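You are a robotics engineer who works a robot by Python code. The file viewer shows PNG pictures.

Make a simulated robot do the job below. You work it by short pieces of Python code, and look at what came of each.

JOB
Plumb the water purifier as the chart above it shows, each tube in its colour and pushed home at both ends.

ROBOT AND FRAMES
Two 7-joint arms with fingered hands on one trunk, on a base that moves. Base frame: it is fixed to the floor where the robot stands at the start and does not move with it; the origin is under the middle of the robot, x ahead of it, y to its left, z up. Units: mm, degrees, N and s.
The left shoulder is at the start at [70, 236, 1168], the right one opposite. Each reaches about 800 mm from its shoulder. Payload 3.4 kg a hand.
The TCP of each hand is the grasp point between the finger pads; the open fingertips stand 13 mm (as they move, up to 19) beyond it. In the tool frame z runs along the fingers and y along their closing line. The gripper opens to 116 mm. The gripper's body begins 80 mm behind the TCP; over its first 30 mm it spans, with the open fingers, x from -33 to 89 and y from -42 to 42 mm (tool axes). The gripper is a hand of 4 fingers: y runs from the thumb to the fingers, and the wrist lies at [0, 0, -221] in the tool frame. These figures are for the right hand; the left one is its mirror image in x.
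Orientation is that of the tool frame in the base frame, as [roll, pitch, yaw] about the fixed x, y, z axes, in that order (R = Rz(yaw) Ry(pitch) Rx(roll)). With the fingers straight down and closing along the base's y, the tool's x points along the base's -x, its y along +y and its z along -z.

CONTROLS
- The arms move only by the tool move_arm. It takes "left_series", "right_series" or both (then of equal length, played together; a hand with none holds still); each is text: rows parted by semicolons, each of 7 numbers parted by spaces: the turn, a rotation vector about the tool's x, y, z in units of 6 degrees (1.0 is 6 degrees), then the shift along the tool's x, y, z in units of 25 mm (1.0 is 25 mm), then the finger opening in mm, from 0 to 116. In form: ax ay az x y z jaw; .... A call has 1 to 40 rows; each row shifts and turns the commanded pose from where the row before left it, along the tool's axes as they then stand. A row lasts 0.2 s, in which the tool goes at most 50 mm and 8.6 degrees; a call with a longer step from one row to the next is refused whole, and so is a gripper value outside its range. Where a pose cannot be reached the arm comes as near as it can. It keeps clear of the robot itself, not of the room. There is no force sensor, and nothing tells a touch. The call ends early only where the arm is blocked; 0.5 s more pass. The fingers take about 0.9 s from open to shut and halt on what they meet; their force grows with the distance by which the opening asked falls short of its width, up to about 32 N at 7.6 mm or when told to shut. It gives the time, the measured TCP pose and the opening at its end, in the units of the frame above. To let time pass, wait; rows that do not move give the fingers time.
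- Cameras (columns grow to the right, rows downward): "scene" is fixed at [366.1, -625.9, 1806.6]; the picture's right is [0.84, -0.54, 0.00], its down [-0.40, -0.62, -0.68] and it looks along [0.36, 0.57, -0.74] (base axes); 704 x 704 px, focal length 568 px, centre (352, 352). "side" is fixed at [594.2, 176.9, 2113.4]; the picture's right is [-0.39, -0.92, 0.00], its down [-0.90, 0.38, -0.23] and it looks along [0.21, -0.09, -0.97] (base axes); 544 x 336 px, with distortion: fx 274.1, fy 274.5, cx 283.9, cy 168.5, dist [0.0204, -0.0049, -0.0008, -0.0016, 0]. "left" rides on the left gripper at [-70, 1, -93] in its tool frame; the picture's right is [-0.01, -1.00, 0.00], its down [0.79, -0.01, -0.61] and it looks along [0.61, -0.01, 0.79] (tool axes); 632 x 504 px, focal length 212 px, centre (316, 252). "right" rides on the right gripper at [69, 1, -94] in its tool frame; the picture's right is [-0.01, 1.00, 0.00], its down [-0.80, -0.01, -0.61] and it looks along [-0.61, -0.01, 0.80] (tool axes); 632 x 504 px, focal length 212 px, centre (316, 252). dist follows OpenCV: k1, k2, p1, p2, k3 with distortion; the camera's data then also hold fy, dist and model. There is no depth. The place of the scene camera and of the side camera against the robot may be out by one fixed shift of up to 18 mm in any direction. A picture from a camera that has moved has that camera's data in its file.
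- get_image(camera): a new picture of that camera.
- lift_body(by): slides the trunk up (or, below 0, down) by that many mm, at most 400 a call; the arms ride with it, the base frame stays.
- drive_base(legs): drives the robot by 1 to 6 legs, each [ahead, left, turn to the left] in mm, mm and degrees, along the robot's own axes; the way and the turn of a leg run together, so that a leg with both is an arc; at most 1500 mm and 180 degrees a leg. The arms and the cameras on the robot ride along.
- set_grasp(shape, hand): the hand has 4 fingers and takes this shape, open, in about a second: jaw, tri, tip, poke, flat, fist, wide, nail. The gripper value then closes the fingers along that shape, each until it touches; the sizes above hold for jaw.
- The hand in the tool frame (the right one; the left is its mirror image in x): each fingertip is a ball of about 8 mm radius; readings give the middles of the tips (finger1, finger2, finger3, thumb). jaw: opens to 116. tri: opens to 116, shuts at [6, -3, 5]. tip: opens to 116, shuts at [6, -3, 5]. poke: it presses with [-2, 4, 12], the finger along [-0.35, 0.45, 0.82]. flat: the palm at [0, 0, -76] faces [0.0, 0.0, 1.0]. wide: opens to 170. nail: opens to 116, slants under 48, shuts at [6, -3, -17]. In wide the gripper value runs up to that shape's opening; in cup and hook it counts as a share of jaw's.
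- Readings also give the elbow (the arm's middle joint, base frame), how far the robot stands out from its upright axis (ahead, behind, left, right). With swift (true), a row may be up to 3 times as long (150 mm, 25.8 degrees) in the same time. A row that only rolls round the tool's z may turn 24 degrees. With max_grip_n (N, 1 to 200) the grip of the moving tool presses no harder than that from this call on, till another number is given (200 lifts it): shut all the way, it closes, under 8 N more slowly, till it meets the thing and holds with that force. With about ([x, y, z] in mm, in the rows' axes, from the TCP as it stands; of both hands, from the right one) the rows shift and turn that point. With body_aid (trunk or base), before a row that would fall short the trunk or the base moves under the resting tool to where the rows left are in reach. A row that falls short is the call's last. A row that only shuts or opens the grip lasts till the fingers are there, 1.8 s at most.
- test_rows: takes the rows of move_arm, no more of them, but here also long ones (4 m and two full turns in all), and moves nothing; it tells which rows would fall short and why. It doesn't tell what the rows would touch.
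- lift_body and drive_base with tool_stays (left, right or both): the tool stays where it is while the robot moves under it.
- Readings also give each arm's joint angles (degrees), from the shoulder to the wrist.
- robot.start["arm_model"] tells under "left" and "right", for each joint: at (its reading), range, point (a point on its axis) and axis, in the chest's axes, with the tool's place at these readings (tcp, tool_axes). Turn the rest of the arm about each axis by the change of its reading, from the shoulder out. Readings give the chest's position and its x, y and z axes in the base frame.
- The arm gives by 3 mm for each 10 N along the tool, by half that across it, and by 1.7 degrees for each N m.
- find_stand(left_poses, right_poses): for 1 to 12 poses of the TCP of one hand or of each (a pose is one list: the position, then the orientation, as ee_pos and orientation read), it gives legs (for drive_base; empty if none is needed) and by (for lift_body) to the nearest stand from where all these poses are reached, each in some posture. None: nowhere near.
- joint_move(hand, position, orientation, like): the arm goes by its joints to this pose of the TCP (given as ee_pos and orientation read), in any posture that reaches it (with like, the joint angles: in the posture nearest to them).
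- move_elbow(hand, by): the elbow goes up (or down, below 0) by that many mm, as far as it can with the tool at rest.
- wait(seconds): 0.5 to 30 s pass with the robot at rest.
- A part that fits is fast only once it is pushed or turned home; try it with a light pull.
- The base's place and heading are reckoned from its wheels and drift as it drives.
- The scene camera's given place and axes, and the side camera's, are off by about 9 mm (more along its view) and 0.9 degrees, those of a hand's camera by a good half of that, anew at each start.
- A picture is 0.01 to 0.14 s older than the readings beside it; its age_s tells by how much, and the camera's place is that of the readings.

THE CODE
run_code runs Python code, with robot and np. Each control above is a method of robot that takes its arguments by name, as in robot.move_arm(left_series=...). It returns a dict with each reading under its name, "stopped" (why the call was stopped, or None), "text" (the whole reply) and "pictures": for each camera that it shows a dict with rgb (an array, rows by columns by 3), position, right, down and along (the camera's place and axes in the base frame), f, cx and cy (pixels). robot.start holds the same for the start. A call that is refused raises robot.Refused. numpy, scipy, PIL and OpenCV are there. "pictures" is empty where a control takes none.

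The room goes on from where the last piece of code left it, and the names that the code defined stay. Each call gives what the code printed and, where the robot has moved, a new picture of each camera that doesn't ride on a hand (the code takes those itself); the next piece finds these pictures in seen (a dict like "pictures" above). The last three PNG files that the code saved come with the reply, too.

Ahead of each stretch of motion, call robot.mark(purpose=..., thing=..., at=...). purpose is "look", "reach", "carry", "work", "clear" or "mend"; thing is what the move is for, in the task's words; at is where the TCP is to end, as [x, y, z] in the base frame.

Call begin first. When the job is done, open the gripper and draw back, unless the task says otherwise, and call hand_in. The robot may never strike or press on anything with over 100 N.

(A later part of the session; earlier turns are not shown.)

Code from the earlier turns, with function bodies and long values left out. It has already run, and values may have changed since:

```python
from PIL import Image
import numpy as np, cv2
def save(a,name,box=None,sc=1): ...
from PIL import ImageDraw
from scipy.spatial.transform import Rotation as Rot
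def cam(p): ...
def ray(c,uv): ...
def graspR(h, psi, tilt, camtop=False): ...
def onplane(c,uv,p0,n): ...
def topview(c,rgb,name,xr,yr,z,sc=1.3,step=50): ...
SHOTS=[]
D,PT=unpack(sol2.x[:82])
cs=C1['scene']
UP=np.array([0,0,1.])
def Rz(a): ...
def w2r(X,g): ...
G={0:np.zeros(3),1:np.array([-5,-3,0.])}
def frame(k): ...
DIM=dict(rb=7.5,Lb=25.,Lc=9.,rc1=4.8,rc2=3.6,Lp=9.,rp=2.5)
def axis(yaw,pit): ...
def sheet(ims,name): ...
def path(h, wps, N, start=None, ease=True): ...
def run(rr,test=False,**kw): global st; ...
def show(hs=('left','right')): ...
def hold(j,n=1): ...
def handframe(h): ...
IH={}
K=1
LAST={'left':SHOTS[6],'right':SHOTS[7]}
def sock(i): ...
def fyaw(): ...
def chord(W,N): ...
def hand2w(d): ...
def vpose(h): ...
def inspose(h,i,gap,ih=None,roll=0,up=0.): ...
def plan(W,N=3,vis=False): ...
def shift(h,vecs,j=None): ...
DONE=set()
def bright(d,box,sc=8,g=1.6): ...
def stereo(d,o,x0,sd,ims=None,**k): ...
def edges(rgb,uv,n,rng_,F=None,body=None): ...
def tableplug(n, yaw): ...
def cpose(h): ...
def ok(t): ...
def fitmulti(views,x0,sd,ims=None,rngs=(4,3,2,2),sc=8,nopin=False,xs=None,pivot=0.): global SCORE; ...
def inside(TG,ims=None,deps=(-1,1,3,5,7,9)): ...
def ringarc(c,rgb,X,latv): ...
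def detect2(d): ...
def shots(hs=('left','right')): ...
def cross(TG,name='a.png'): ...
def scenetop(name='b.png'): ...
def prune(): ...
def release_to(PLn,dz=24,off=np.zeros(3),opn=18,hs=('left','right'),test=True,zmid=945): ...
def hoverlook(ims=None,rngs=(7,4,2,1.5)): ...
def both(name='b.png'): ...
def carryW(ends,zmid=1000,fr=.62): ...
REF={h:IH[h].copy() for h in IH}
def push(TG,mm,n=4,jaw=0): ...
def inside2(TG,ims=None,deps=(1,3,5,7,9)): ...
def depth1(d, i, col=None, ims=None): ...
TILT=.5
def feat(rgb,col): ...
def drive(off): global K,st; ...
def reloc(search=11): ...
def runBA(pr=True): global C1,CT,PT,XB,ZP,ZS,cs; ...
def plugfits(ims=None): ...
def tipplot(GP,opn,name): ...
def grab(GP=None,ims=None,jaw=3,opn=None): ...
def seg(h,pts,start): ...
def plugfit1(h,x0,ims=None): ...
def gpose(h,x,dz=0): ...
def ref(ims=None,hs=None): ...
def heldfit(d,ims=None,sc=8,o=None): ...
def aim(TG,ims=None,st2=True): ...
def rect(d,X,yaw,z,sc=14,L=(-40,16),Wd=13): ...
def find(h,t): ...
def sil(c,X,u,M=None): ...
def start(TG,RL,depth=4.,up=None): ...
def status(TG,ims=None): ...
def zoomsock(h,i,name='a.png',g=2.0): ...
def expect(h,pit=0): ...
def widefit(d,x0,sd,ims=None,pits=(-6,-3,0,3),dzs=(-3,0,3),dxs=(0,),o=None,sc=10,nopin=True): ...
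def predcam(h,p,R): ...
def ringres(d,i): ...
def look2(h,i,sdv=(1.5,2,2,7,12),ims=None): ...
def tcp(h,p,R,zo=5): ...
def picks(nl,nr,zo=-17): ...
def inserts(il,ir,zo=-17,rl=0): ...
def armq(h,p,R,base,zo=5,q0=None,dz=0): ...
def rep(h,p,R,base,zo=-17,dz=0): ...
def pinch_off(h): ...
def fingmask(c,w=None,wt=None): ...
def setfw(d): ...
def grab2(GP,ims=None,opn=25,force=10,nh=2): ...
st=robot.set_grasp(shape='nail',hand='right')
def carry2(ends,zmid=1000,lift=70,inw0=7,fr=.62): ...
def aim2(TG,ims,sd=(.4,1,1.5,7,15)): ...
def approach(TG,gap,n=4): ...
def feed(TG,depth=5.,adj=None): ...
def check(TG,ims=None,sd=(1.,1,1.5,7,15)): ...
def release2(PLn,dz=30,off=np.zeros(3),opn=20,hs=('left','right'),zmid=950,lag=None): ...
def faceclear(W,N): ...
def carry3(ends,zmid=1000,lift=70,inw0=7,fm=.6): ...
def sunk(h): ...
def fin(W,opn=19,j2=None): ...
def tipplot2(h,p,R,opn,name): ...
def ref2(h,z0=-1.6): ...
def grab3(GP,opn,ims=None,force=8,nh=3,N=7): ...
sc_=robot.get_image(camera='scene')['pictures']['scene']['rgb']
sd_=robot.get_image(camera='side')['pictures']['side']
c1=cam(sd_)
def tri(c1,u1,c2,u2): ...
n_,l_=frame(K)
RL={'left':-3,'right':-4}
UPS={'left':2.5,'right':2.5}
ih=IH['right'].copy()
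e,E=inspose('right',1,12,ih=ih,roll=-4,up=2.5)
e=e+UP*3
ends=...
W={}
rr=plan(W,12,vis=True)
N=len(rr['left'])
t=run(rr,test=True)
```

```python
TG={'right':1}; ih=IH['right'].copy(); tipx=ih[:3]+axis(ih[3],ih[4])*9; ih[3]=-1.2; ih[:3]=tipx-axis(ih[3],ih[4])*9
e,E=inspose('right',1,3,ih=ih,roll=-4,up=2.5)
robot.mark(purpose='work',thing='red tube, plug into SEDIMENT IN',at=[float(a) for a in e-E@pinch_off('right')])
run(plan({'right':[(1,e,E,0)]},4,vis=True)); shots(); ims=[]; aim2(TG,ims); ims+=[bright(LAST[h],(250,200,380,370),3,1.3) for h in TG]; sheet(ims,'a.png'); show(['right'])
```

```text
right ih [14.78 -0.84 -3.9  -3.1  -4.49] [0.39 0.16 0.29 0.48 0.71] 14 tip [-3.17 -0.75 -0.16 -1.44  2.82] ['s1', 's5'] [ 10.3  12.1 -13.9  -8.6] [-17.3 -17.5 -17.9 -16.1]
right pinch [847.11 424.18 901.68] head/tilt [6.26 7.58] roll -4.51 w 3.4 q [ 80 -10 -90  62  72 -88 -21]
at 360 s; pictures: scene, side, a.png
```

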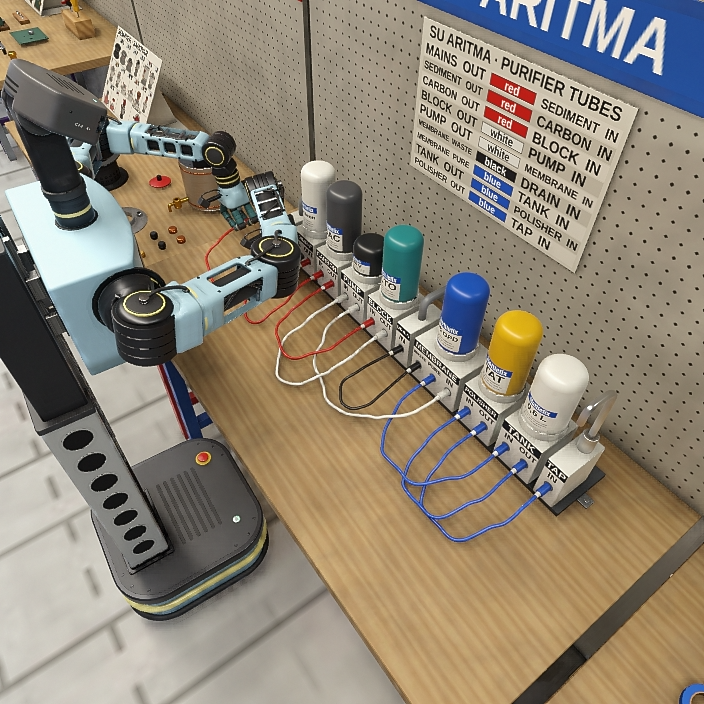

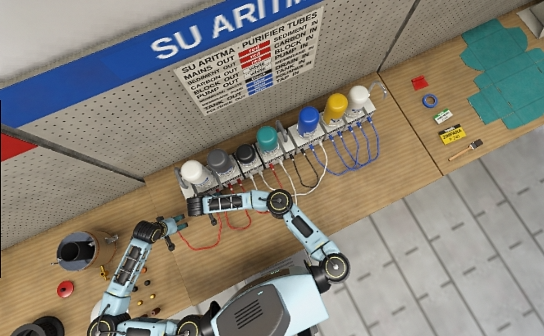

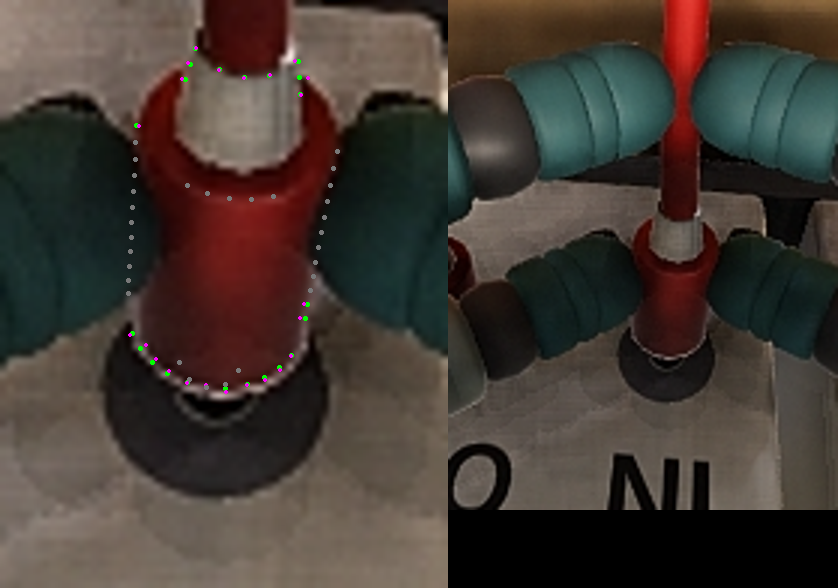

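```python
feed(TG,4.8,{'right':-l_*.4}); DONE.add(1); check(TG)
```

```text
right ih [14.44 -0.01 -4.43 -1.32 -4.23] 14 tip [ 3.3   1.17 -0.28  0.28  3.07] d1 1.3 p2f 20.6 [ 10.3  12.1 -11.7  -8.6] -0.0015
at 361 s; pictures: scene, side, a.png
```

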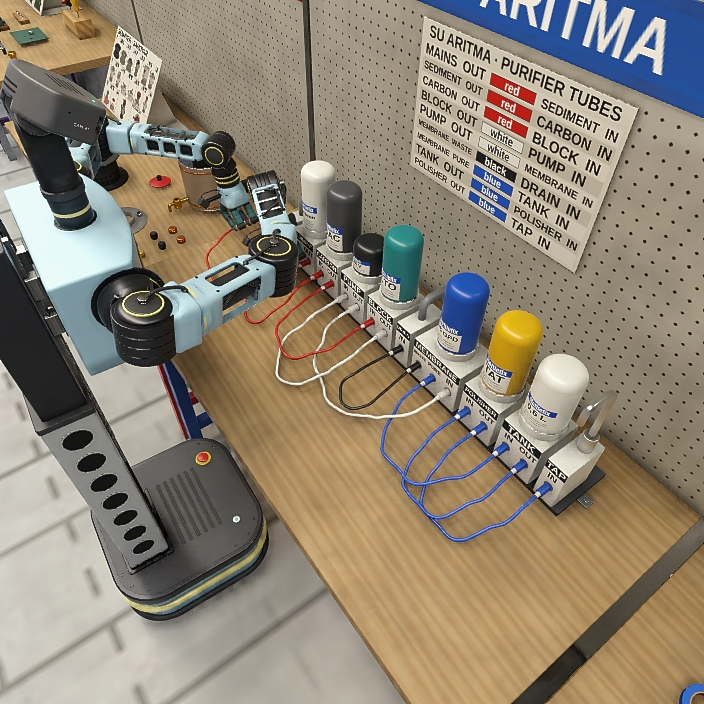

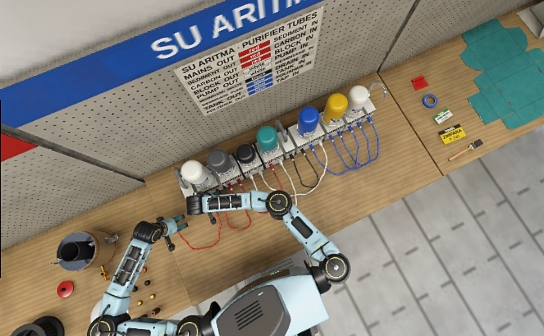

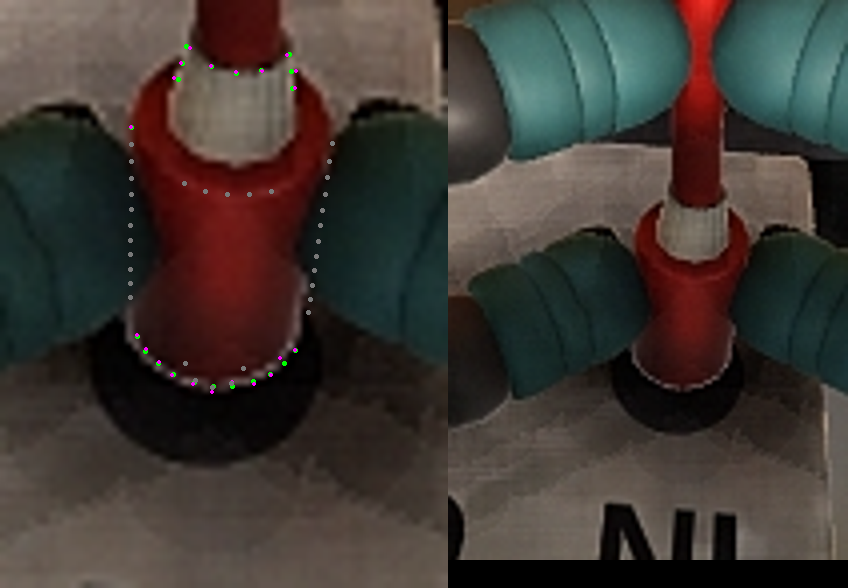

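```python
robot.mark(purpose='work',thing='red tube: push the plug home in SEDIMENT IN',at=[float(x) for x in vpose('right')[0]+n_*10])
run({'right':shift('right',[n_*1.6-l_*.5,n_*2.1-l_*.2,n_*2.1,n_*2.2,n_*2.2,n_*0],0)},max_grip_n=10); check(TG)
```

```text
right ih [12.75 -0.63 -7.55 -3.24 -5.12] 14 tip [10.66 -0.49 -2.83 -1.73  2.52] d1 4.6 p2f 12.0 [  9.2  12.2 -11.7  -8.6] 0.0001
at 362 s; pictures: scene, side, a.png
```

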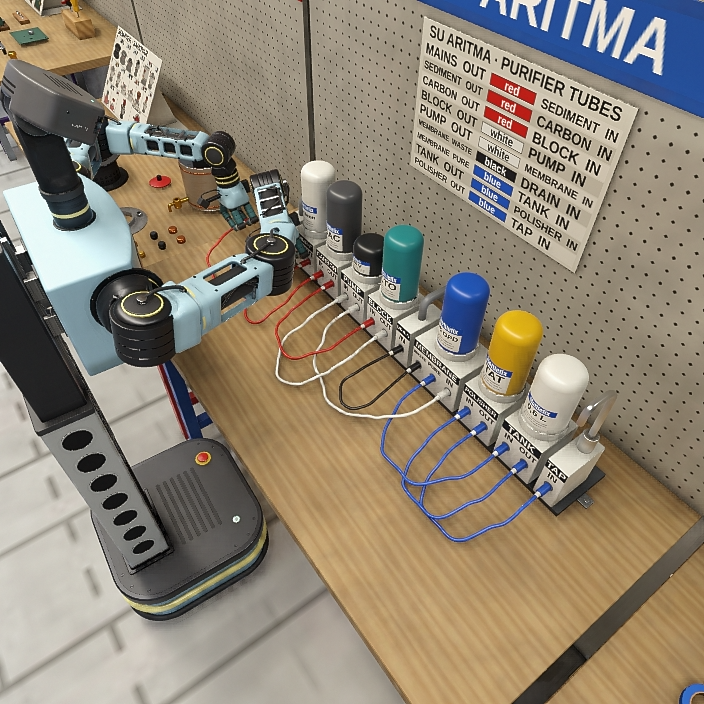

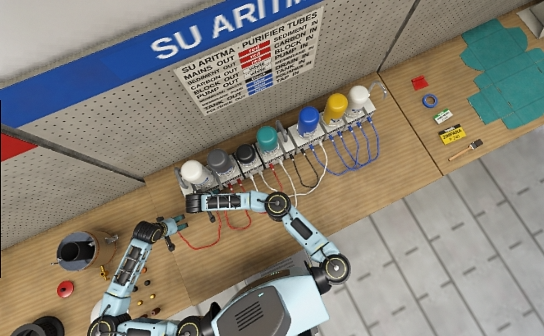

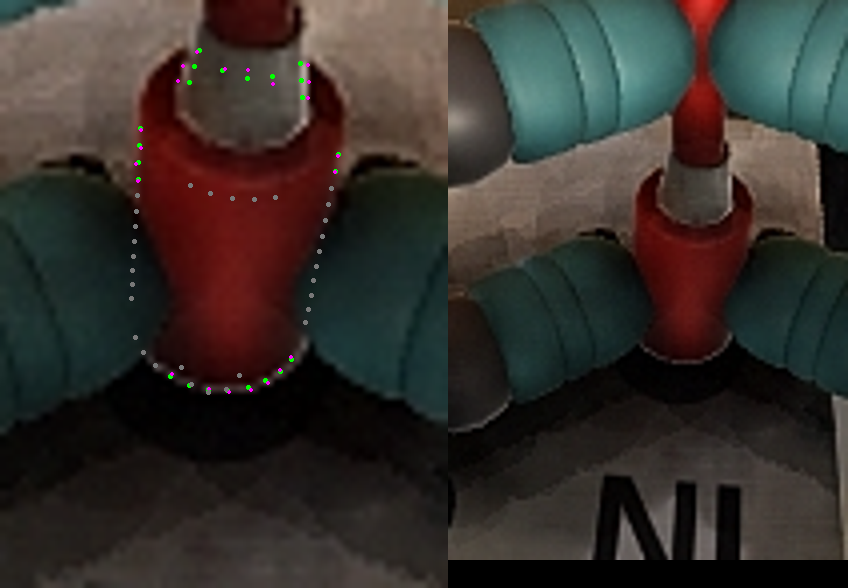

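```python
print(DIM)
ims=[]; print(depth1(LAST['right'],1,col='red',ims=ims))
print(REF, IH)
ims+=[bright(LAST['right'],(200,150,440,420),3,1.6)]
sheet(ims,'a.png')
```

```text
{'rb': 7.35, 'Lb': 24.3, 'Lc': 8.0, 'rc1': 4.6, 'rc2': 3.4, 'Lp': 9.0, 'rp': 2.3}
4.584181470944542
{'left': array([15.89,  0.63, -1.85,  2.1 , -0.85]), 'right': array([14.83, -0.53, -2.12, -2.31, -1.42])} {'left': array([15.88,  0.16, -3.15,  1.4 , -3.58]), 'right': array([12.75, -0.63, -7.55, -3.24, -5.12])}
at 362 s; pictures: a.png
```

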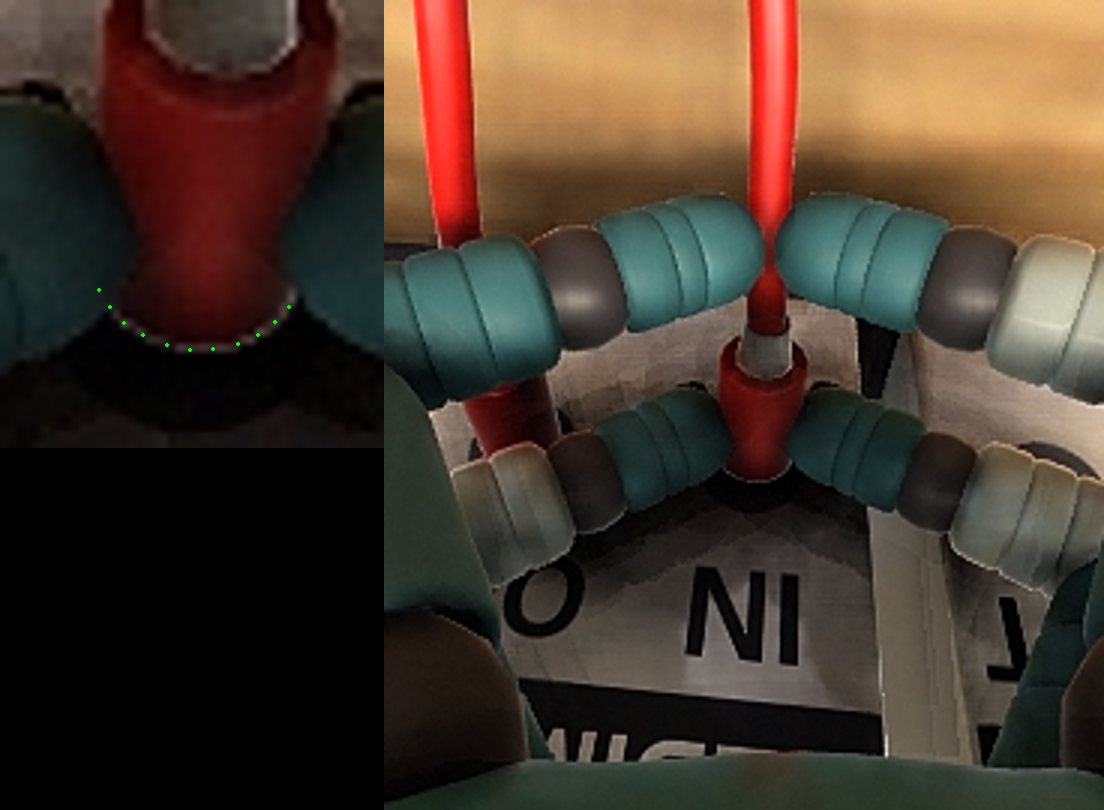

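```python
rs=[d for d in SHOTS if d['h']=='right'][-10:]
ims=[]
for d in rs:
    im=bright(d,(275,235,355,335),3,1.8); ImageDraw.Draw(im).text((3,3),'%.1f'%d['t'],fill=(255,255,0)); ims.append(im)
    print(d['t'],np.round(d['Pr'],1),np.round(d['tips'][:,1],1),np.round(d['tips'][:,2],1))
sheet(ims,'a.png')
```

```text
336.5 [646.6  56.7 872. ] [ 20.4  20.5 -20.5 -18.9] [-16.9 -16.7 -18.3 -16.9]
337.5 [648.2  57.2 871.1] [ 20.4  20.5 -20.5 -18.9] [-16.9 -16.7 -18.3 -16.9]
345.5 [532.8  58.4 871.4] [ 20.4  20.5 -20.5 -18.9] [-16.9 -16.7 -18.3 -16.9]
348.6 [530.9  57.2 832. ] [ 10.3  14.6 -14.9  -8.6] [-17.3 -17.3 -18.  -16.1]
353.5 [738.9  80.3 930.9] [ 10.3  12.1 -13.9  -8.6] [-17.3 -17.5 -17.9 -16.1]
358.3 [821.6 419.9 885.9] [ 10.3  12.1 -13.9  -8.6] [-17.3 -17.5 -17.9 -16.1]
358.3 [821.6 419.9 885.9] [ 10.3  12.1 -13.9  -8.6] [-17.3 -17.5 -17.9 -16.1]
359.7 [830.2 420.1 881.6] [ 10.3  12.1 -13.9  -8.6] [-17.3 -17.5 -17.9 -16.1]
360.8 [836.9 422.2 881. ] [ 10.3  12.1 -11.7  -8.6] [-17.3 -17.5 -18.6 -16.1]
362.3 [844.9 422.8 882.3] [  9.2  12.2 -11.7  -8.6] [-16.8 -17.5 -18.6 -16.1]
at 362 s; pictures: none, as the robot has not moved
```

View a.png

```text
The path a.png is not an absolute path, it should start with `/`. Maybe you meant /a.png?
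```

```python
import os; print(os.getcwd()); sheet(ims[-6:],'b.png')
```

```text
/workdir/runs/start0
at 362 s; pictures: b.png
```

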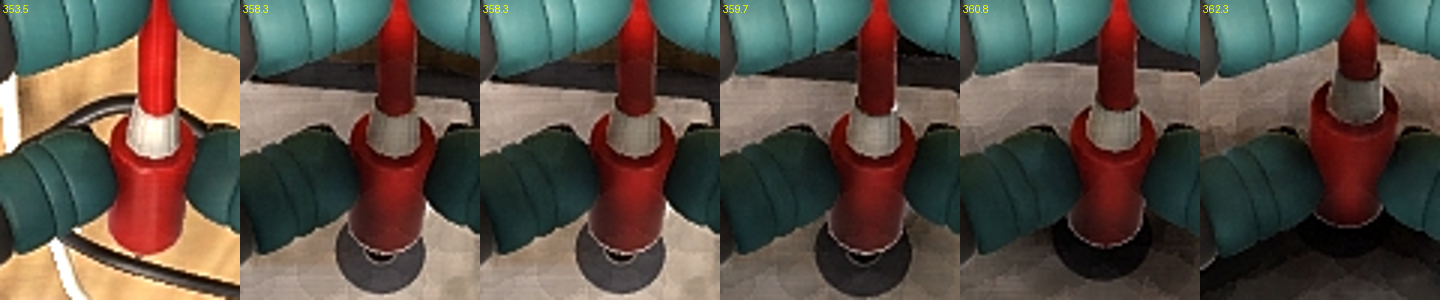

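```python
for d in rs[-4:]:
    p,Rw=hand2w(d); e=p-sock(1)
    print(d['t'],'pinch rel socket n,l,z',np.round([e@n_,e@l_,e[2]],2),'hand ypr',np.round(Rot.from_matrix(Rw).as_euler('ZYX',degrees=True),2),'fyaw',fyaw(), 'tips x',d['tips'][:,0])
# earlier neck push at BLOCK OUT for reference
for d in SHOTS:
    if 'rgb' not in d or 'c' not in d or 'k' not in d: continue
    try:
        p,Rw=hand2w(d); S=w2r(PT['s8'],G[d['k']]); e=p-S; nn,ll=frame(d['k'])
    except Exception as ex: continue
    if np.linalg.norm(e)<45: print(d['h'],d['t'],np.round([e@nn,e@ll,e[2]],2),np.round(Rot.from_matrix(Rw).as_euler('ZYX',degrees=True),2),np.round(d['tips'][:,1],1),np.round(d['tips'][:,2],1))
```

```text
358.3 pinch rel socket n,l,z [-35.98  -0.01   6.09] hand ypr [ 7.25 -6.79 -4.23] fyaw 4.335130981862586 tips x [ 19.3 -19.6 -18.3  19.3]
359.7 pinch rel socket n,l,z [-26.9    0.01   1.19] hand ypr [ 6.21 -7.04 -4.59] fyaw 4.335130981862586 tips x [ 19.3 -19.6 -18.3  19.3]
360.8 pinch rel socket n,l,z [-20.48   0.93   1.8 ] hand ypr [ 6.25 -7.18 -4.49] fyaw 4.335130981862586 tips x [ 19.3 -19.6 -19.   19.3]
362.3 pinch rel socket n,l,z [-11.96   0.49   2.55] hand ypr [ 6.22 -7.38 -4.51] fyaw 4.335130981862586 tips x [ 18.5 -19.1 -19.   19.3]
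right 254.4 [-36.46   2.48  -5.91] [ 5.91 -2.98  2.59] [  9.6  11.9 -13.   -8.1] [-18.  -17.9 -18.4 -18.6]
right 254.4 [-36.59   2.59  -6.02] [ 5.87 -2.96  2.57] [  9.6  11.9 -13.   -8.1] [-18.  -17.9 -18.4 -18.6]
right 256.5 [-29.01  -1.16   2.18] [ 5.96 -5.61  2.82] [  9.6  11.9 -13.   -8.1] [-18.  -17.9 -18.4 -18.6]
right 257.6 [-22.92   0.63   2.17] [ 6.03 -5.74  2.86] [  9.6  11.9 -13.   -8.1] [-18.  -17.9 -18.4 -18.6]
right 259.4 [-11.22   0.16   3.77] [ 5.97 -6.06  2.85] [  8.5  12.8 -12.   -7.1] [-17.8 -19.3 -18.5 -18. ]
right 261.6 [-33.82  -0.82  -5.03] [ 5.98 -5.81  2.75] [ 18.4  18.2 -18.7 -18.9] [-16.4 -17.4 -18.2 -16.6]
right 261.6 [-33.75  -0.88  -4.98] [ 5.99 -5.82  2.74] [ 18.4  18.2 -18.7 -18.9] [-16.4 -17.4 -18.2 -16.6]
right 264.9 [-28.76  -0.14  -0.97] [ 6.17 -5.9   2.92] [ 8.   8.5 -8.5 -9.1] [-16.6 -17.2 -18.  -16.6]
right 265.9 [-29.86  -0.24  -1.03] [ 6.13 -5.9   2.9 ] [ 8.   8.5 -8.5 -9.1] [-16.6 -17.2 -18.  -16.6]
at 362 s; pictures: none, as the robot has not moved
```

```python
ims=[]
for d in [d for d in SHOTS if d.get('h')=='right' and 257<d['t']<266.5]:
    im=bright(d,(265,215,365,365),2.6 if False else 3,1.6); ImageDraw.Draw(im).text((3,3),'%.1f'%d['t'],fill=(255,255,0)); ims.append(im)
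sheet([ims[0],ims[1],ims[2],ims[4],ims[5]],'b.png')
```

```text
at 362 s; pictures: b.png
```

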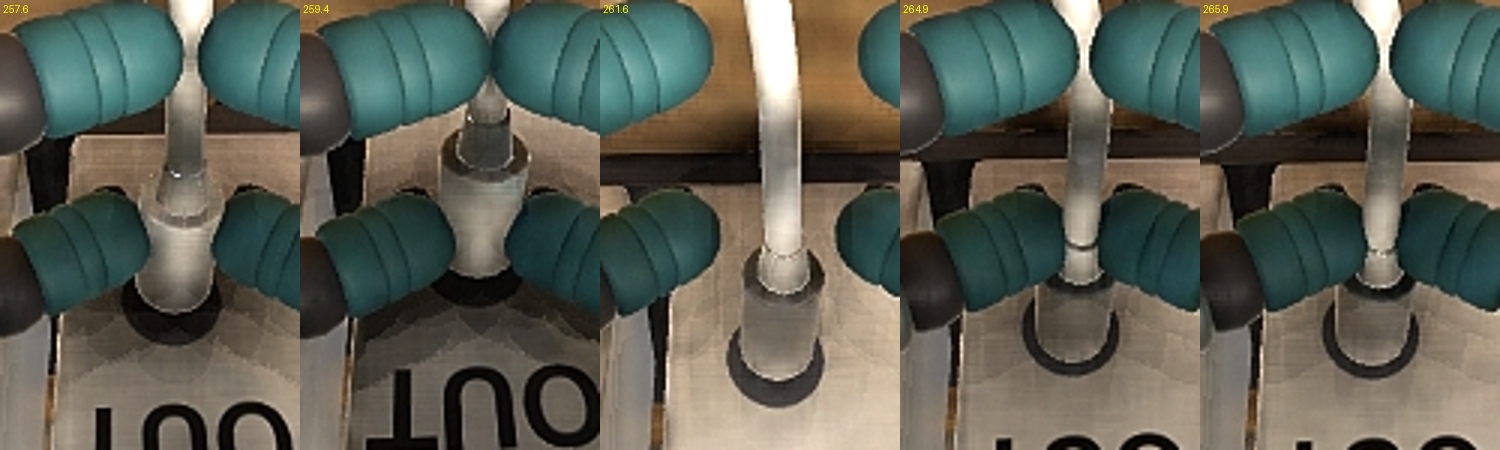

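```python
robot.mark(purpose='mend',thing='red tube: plug slid in the tips at SEDIMENT IN, regrip behind its shoulder',at=[float(x) for x in np.array(st['right_ee_pos'])-n_*22-UP*4.5])
r=np.concatenate([shift('right',[-n_*3.3],0),hold(20),shift('right',[-n_*10.5-UP*2,-n_*11-UP*2.2-l_*.2],20)])
run({'right':r}); shots(('right',))
d=LAST['right']; p,Rw=hand2w(d); e=p-sock(1); print(np.round([e@n_,e@l_,e[2]],2),d['tips'])
ims=[]; print(depth1(d,1,col='red',ims=ims)); ims+=[bright(d,(255,205,375,375),4,1.6)]; sheet(ims,'a.png')
```

```text
[-33.52  -0.63  -2.6 ] [[ 19.   18.2 -17.9]
 [-18.7  18.1 -16.9]
 [-19.  -18.4 -18. ]
 [ 18.7 -17.5 -16.9]]
3.0750433898890637
at 364 s; pictures: scene, side, a.png
```

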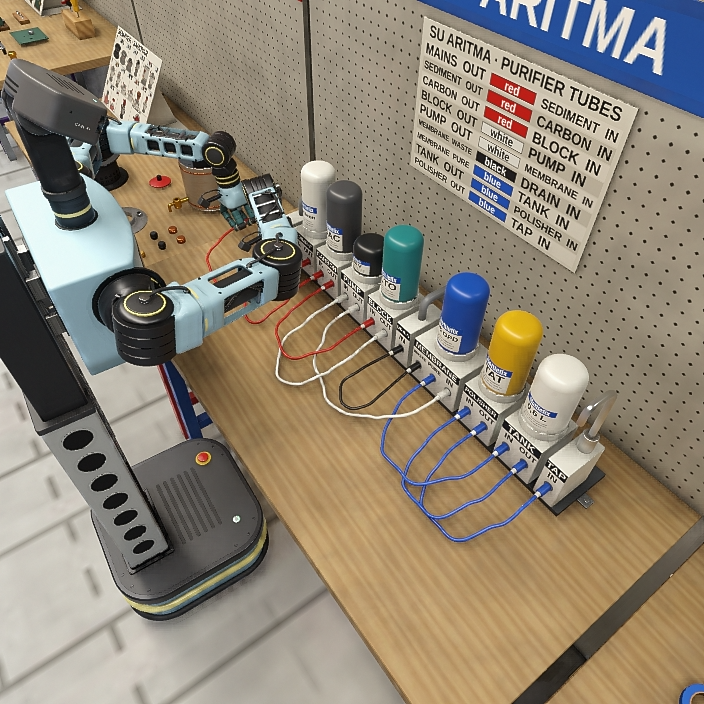

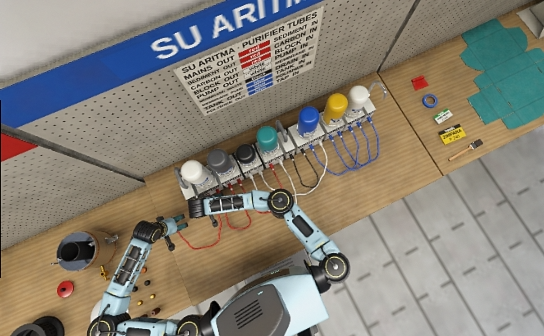

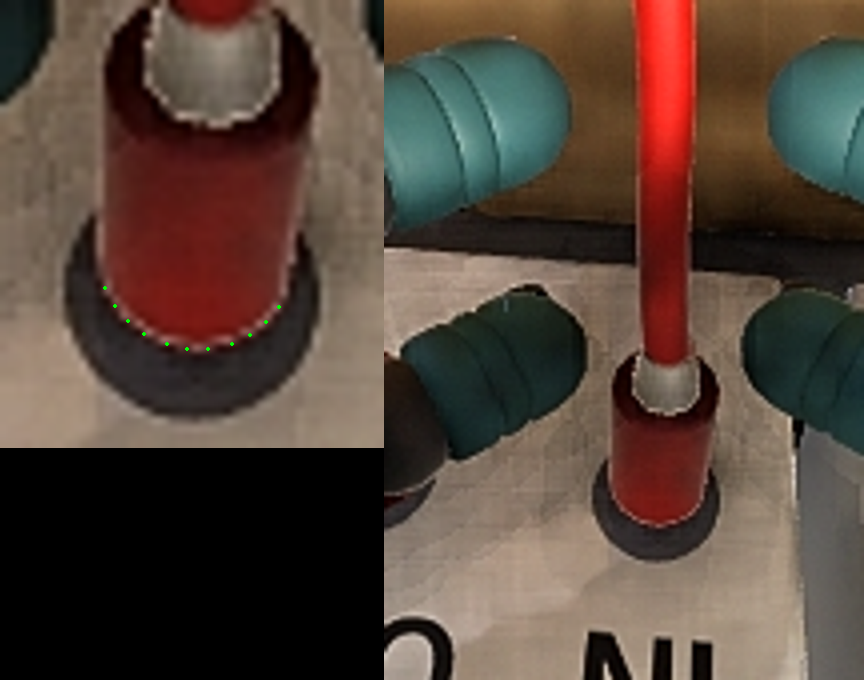

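```python
d=LAST['right']; p,Rw=hand2w(d); ims=[]
from scipy.optimize import least_squares
def hang(d,i,deps=(3,4.5),pits=(0,5,10,15),ims=None):
    p,Rw=hand2w(d); nn,ll=frame(d['k']); S=w2r(PT[f's{i}'],G[d['k']]); best=[]
    for dep in deps:
        for pit in pits:
            u=nn*np.cos(np.radians(pit))+UP*np.sin(np.radians(pit)); fr=S+u*(dep-9)
            uh=Rw.T@u; x=np.r_[Rw.T@(fr-p),np.degrees(np.arctan2(uh[1],uh[0])),np.degrees(np.arcsin(uh[2]))]
            xx,_=stereo(d,None,x,(1.,1.,1.,7,10),None,rngs=(2.5,2,1.5),pivot=-5,xs=x,nopin=True); best.append((SCORE,xx,x))
    best.sort(key=lambda t:-t[0])
    for s,xx,x in best[:4]:
        u=Rw@axis(xx[3],xx[4]); fr=p+Rw@xx[:3]; tip=fr+u*9-S; neck=fr-u*28.3-p
        print('%.0f'%s,'tip',np.round([tip@nn,tip@ll,tip[2]],1),'yaw,pitch',np.round([np.degrees(np.arcsin(u@ll)),np.degrees(np.arcsin(u[2]))],1),'neck rel pinch',np.round([neck@nn,neck@ll,neck[2]],1))
    return stereo(d,None,best[0][2],(1.,1.,1.,7,10),ims,rngs=(1.5,),pivot=-5,xs=best[0][1],nopin=True,sc=7)
hang(d,1,ims=ims); sheet(ims,'a.png')
```

```text
30 tip [5.7 0.2 0.5] yaw,pitch [0.1 7.5] neck rel pinch [ 2.3  0.6 -1.8]
29 tip [5.9 0.2 1. ] yaw,pitch [ 0.1 10.4] neck rel pinch [ 2.7  0.6 -3.1]
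29 tip [6.  0.2 0.1] yaw,pitch [0.2 6.2] neck rel pinch [ 2.5  0.6 -1.3]
29 tip [5.8 0.1 0.4] yaw,pitch [0.  7.4] neck rel pinch [ 2.3  0.6 -1.8]
at 364 s; pictures: a.png
```

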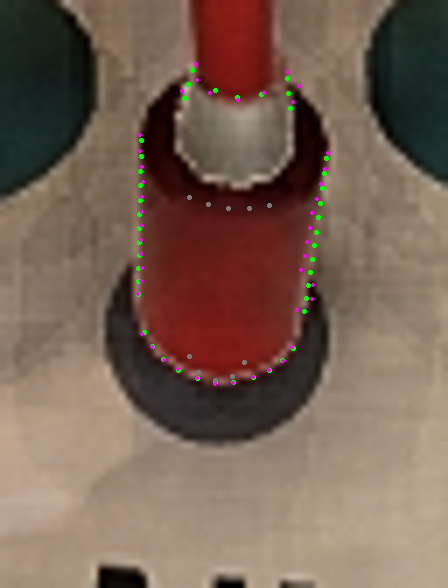

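```python
robot.mark(purpose='work',thing='red tube: push the plug home in SEDIMENT IN',at=[float(x) for x in np.array(st['right_ee_pos'])+n_*5+UP*1.5])
r=np.concatenate([shift('right',[-UP*2+l_*.6],20),hold(0),shift('right',[n_*1.6+UP*1.5,n_*2.3+UP*1.0,n_*2.4+UP*.5,n_*2.3,n_*2.2,n_*0],0)])
run({'right':r},max_grip_n=30); shots(('right',))
d=LAST['right']; d['loaded']=True; p,Rw=hand2w(d); e=p-sock(1); print(np.round([e@n_,e@l_,e[2]],2),d['tips'],st['chest axes'][0][2])
ims=[]; print(depth1(d,1,col='red',ims=ims)); ims+=[bright(d,(255,205,375,375),4,1.6)]; sheet(ims,'a.png')
```

```text
[-27.58   0.05  -1.96] [[ 19.    9.2 -18.5]
 [-19.4   9.4 -16.8]
 [-18.5 -10.4 -17.8]
 [ 19.2  -8.9 -17. ]] 0.0004
10.077547452364385
at 367 s; pictures: scene, side, a.png
```

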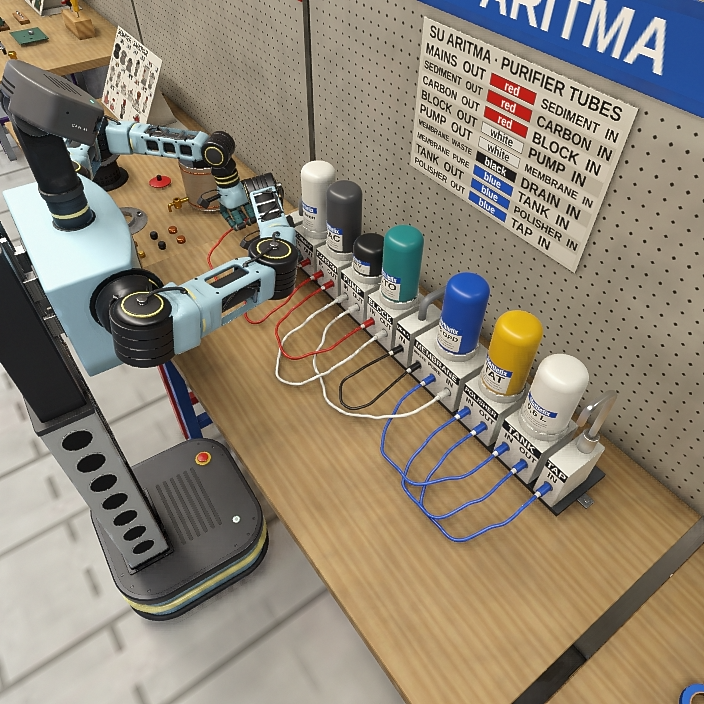

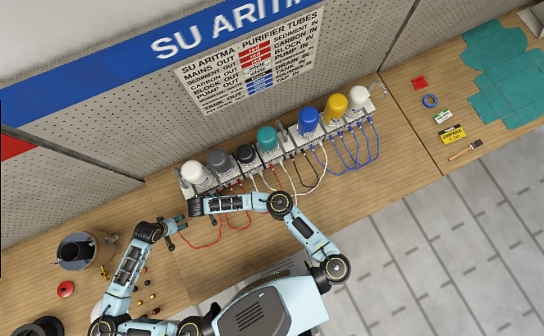

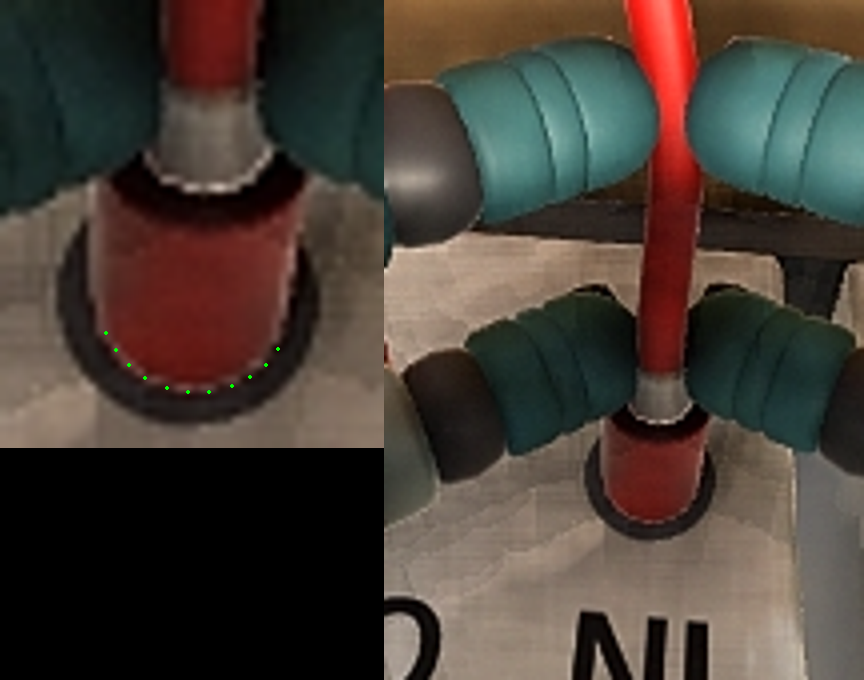

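```python
robot.mark(purpose='work',thing='red tube: light pull on the plug in SEDIMENT IN',at=[float(x) for x in np.array(st['right_ee_pos'])-n_*2])
push(TG,-7.6,n=3,jaw=0); shots(('right',))
d=LAST['right']; d['loaded']=True; p,Rw=hand2w(d); e=p-sock(1); print(np.round([e@n_,e@l_,e[2]],2),d['tips'],st['chest axes'][0][2])
ims=[]; print(depth1(d,1,col='red',ims=ims)); ims+=[bright(d,(255,205,375,375),4,1.6)]; sheet(ims,'a.png')
print(st['text'])
```

```text
[-29.47   0.8   -2.19] [[ 19.    9.2 -18.5]
 [-19.4   9.4 -16.8]
 [-18.5 -10.4 -17.8]
 [ 19.2  -8.9 -17. ]] -0.0025
9.478030368495942
t: 368.0
left_ee_pos: [793.8, 588.3, 898.9]
left_orientation: [172.8, -4.0, 4.7]
left_width: 4.6
left_shape: nail
left_fingertips: [[-19.0, 10.5, -16.9], [18.8, 12.5, -18.3], [18.4, -12.9, -18.9], [-18.9, -8.0, -18.1]]
left_joint angles: [73.4, 71.1, -79.6, 113.6, 84.9, -79.3, -44.9]
left_elbow: [526.2, 789.2, 1137.2]
right_ee_pos: [827.9, 420.8, 877.4]
right_orientation: [-175.4, 7.8, -173.8]
right_width: 1.6
right_shape: nail
right_fingertips: [[19.0, 9.2, -18.5], [-19.4, 9.4, -16.8], [-18.5, -10.4, -17.8], [19.2, -8.9, -17.0]]
right_joint angles: [79.3, -10.3, -89.7, 62.8, 70.6, -88.5, -20.8]
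right_elbow: [688.8, 146.5, 1122.4]
right joints allow a turn about the tool's z of: [200.0, -150.0]
trunk travel left (down, up): [-671.0, 269.0]
robot x, y, heading: [352.2, 297.8, 1.4]
stands out: [505.0, 263.0, 555.0, 295.0]
chest position: [356.9, 301.6, 1165.5]
chest axes: [[0.9997, 0.0222, -0.0025], [-0.0222, 0.9998, -0.0018], [0.0024, 0.0018, 1.0]]
at 368 s; pictures: scene, side, a.png
```

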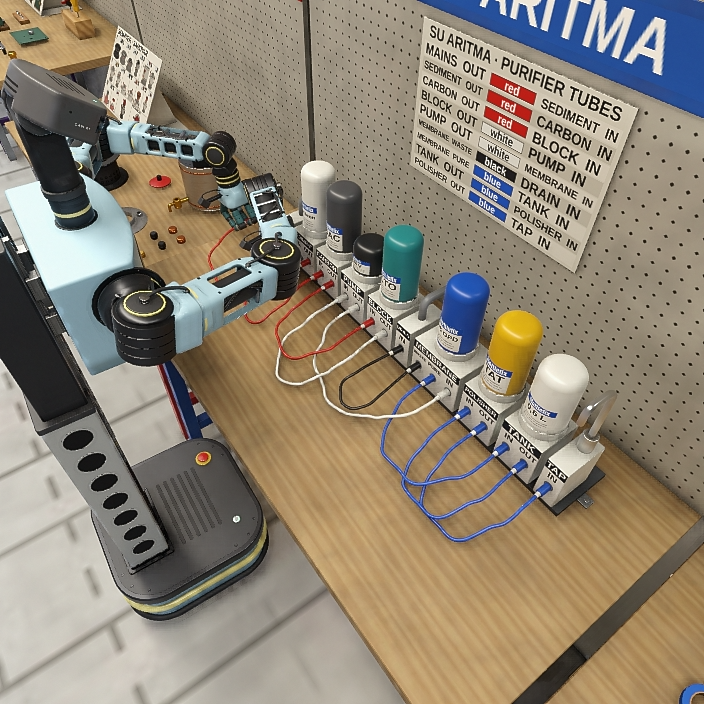

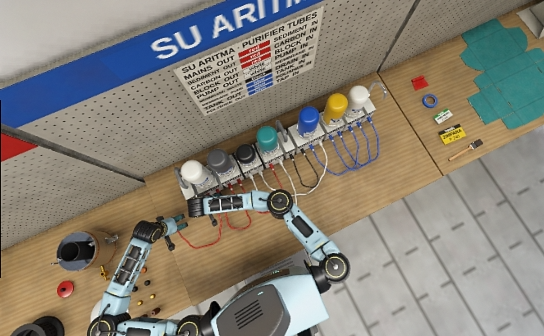

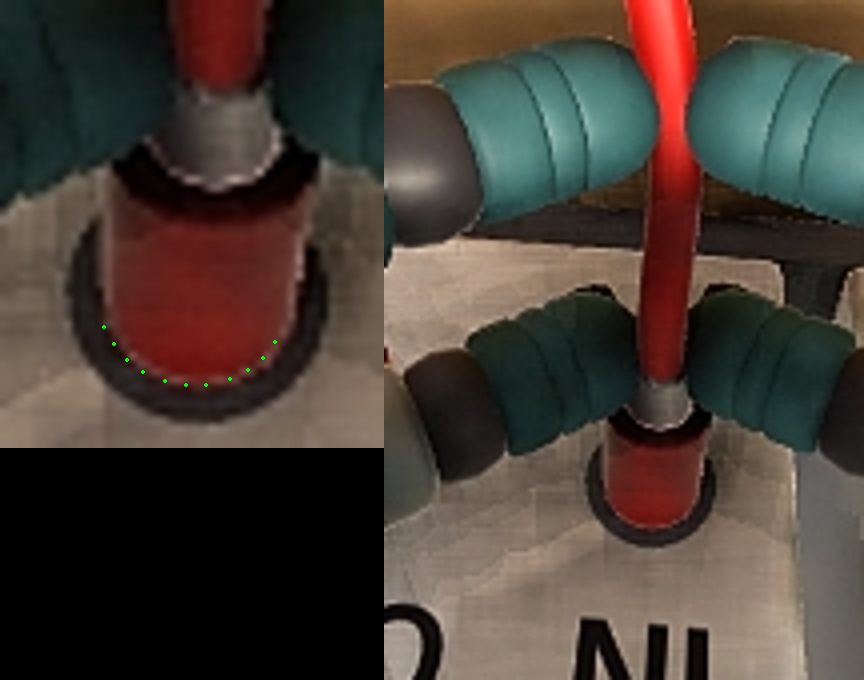

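```python
print(TILT, UPS, RL)
shots(); ims=[]; aim2({'left':0},ims); sheet(ims+[bright(LAST['left'],(116,100,516,420),2,1.3)],'a.png')
pl,Rl=inspose('left',0,5,roll=-3,up=2.5); print(pl,Rot.from_matrix(Rl@handframe('left').T).as_euler('ZYX',degrees=True),vpose('left')[0],sock(0))
```

```text
0.5 {'left': 2.5, 'right': 2.5} {'left': -3, 'right': -4}
left ih [15.84  0.22 -3.27  1.52 -3.9 ] [0.39 0.13 0.28 0.4  0.77] 17 tip [-24.46 113.74  15.33   1.35  -0.51] [] [ 10.5  12.5 -12.9  -8. ] [-16.9 -18.3 -18.9 -18.1]
[839.52 480.75 901.31] [ 3.15 -6.46 -2.85] [811.61 592.32 917.92] [869.55 482.77 900.23]
at 368 s; pictures: a.png
```

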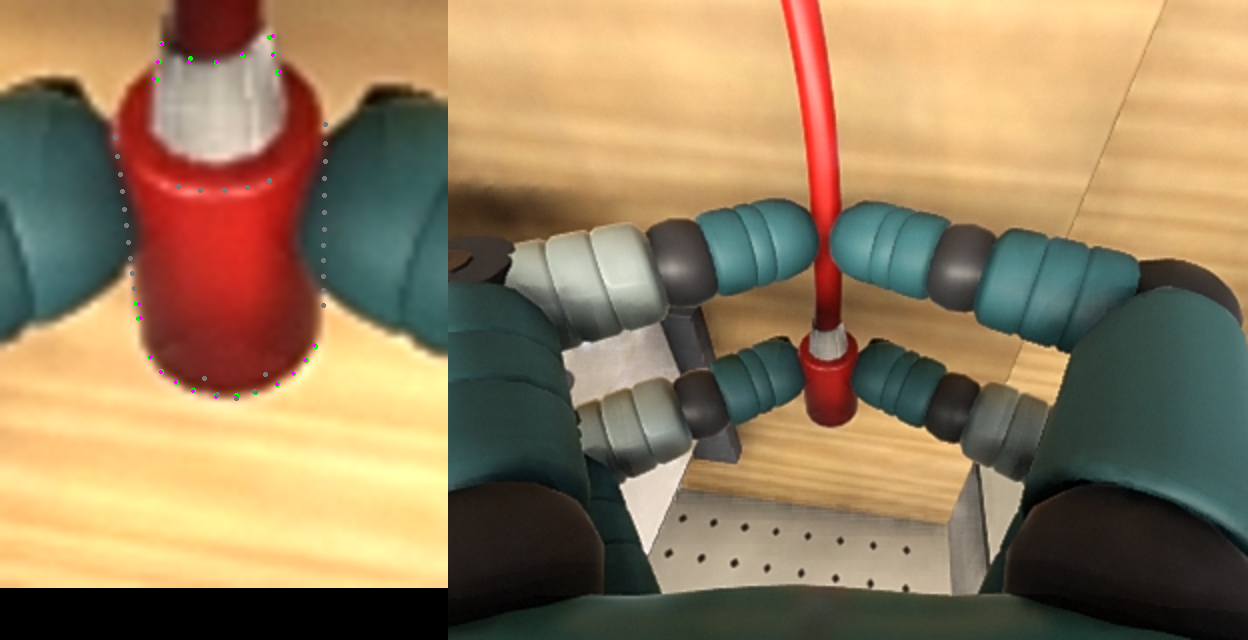

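```python
pr,Rr=vpose('right'); pl0,Rl0=vpose('left')
Rend=graspR('right',0,8)
W={'right':[(.2,pr-Rr[:,2]*30-n_*10,Rr,19),(.42,pr+UP*62-n_*55-l_*50,Rr,24),(1,np.array([690,190,1010.]),Rend,40)],
   'left':[(.3,pl0,Rl0,0),(.82,pl-n_*14+UP*3+l_*4,Rl,0),(1,pl,Rl,0)]}
rr=plan(W,13,vis=True); N=len(rr['left']); print(N,faceclear(W,N))
PL=path('left',W['left'],N,start=vpose('left')); PR=path('right',W['right'],N,start=vpose('right'))
print([int(np.linalg.norm(a[0]-b[0])) for a,b in zip(PL,PR)])
print(np.round([a[0] for a in PL])); print(np.round([a[0] for a in PR]))
rr={'left':np.concatenate([hold(0),rr['left']]),'right':np.concatenate([hold(19),rr['right']])}
rr['right'][:,6]=np.maximum(rr['right'][:,6],19)
j=rr['right'][:,6]; j[j<24]=19; j[(j>=24)&(j<40)]=np.where(j[(j>=24)&(j<40)]<32,28,40); print(j)
t=run(rr,test=True)
```

```text
13 {'right': [20, 22, 25, 31, 42, 61, 81, 101, 121, 140, 156, 170, 180, 188], 'left': [39, 39, 39, 39, 39, 39, 39, 40, 40, 38, 35, 30, 25, 21]}
[171, 170, 168, 167, 173, 199, 215, 221, 230, 248, 275, 304, 328, 344]
[[812. 592. 918.]
 [812. 592. 918.]
 [812. 592. 918.]
 [812. 592. 918.]
 [812. 592. 918.]
 [812. 590. 918.]
 [813. 571. 916.]
 [815. 543. 913.]
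 [819. 513. 909.]
 [822. 491. 906.]
 [826. 483. 904.]
 [831. 482. 903.]
 [836. 481. 902.]
 [840. 481. 901.]]
[[ 844.  425.  898.]
 [ 843.  425.  904.]
 [ 839.  426.  912.]
 [ 833.  426.  923.]
 [ 823.  420.  936.]
 [ 806.  393.  951.]
 [ 788.  363.  963.]
 [ 770.  334.  974.]
 [ 753.  305.  985.]
 [ 736.  275.  993.]
 [ 721.  248. 1000.]
 [ 707.  223. 1005.]
 [ 697.  203. 1008.]
 [ 690.  190. 1010.]]
[19. 19. 19. 19. 19. 19. 28. 28. 28. 40. 40. 40. 40. 40.]
test: every row is in reach
left fingertips at the last pose, as now bent (base frame): [[800.0, 469.0, 897.0], [838.0, 468.0, 902.0], [837.0, 494.0, 902.0], [800.0, 487.0, 897.0]]
right fingertips at the last pose, as now bent (base frame): [[651.0, 199.0, 1005.0], [689.0, 198.0, 1009.0], [688.0, 179.0, 1010.0], [651.0, 181.0, 1004.0]]
at 368 s; pictures: scene, side
```

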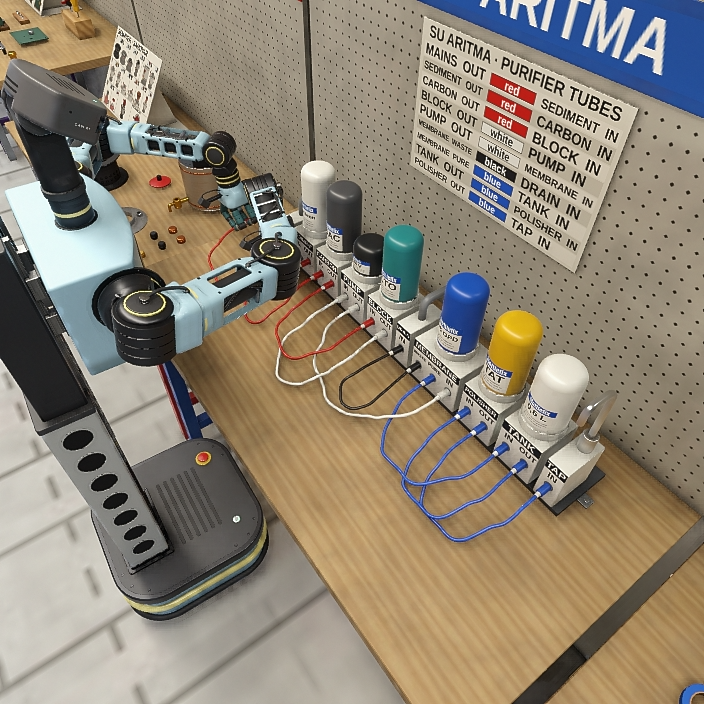

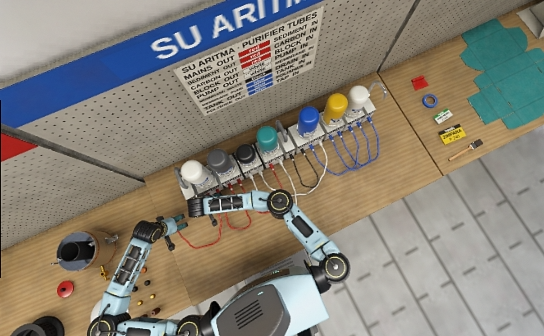

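```python
rr['right'][:,6]=[19,19,19,19,19,19,24,31,38,45,52,58,64,70]
robot.mark(purpose='carry',thing='red tube: second plug to MAINS OUT (right hand lets go and draws back)',at=[float(x) for x in pl-Rl@pinch_off('left')])
run(rr,max_grip_n=10); prune(); shots(); TG={'left':0}; ims=[]; aim2(TG,ims)
sheet(ims+[bright(LAST['left'],(216,180,416,380),3,1.6)],'a.png')
Image.fromarray(LAST['right']['rgb']).resize((1264,1008),Image.LANCZOS).save('b.png')
```

```text
left ih [15.82  0.2  -4.    1.45 -4.6 ] [0.39 0.15 0.29 0.47 0.72] 15 tip [-7.21 -0.19 -0.63 -0.24  1.91] ['s0'] [ 10.5  12.5 -12.9  -8. ] [-16.9 -18.3 -18.9 -18.1]
at 373 s; pictures: scene, side, a.png, b.png
```

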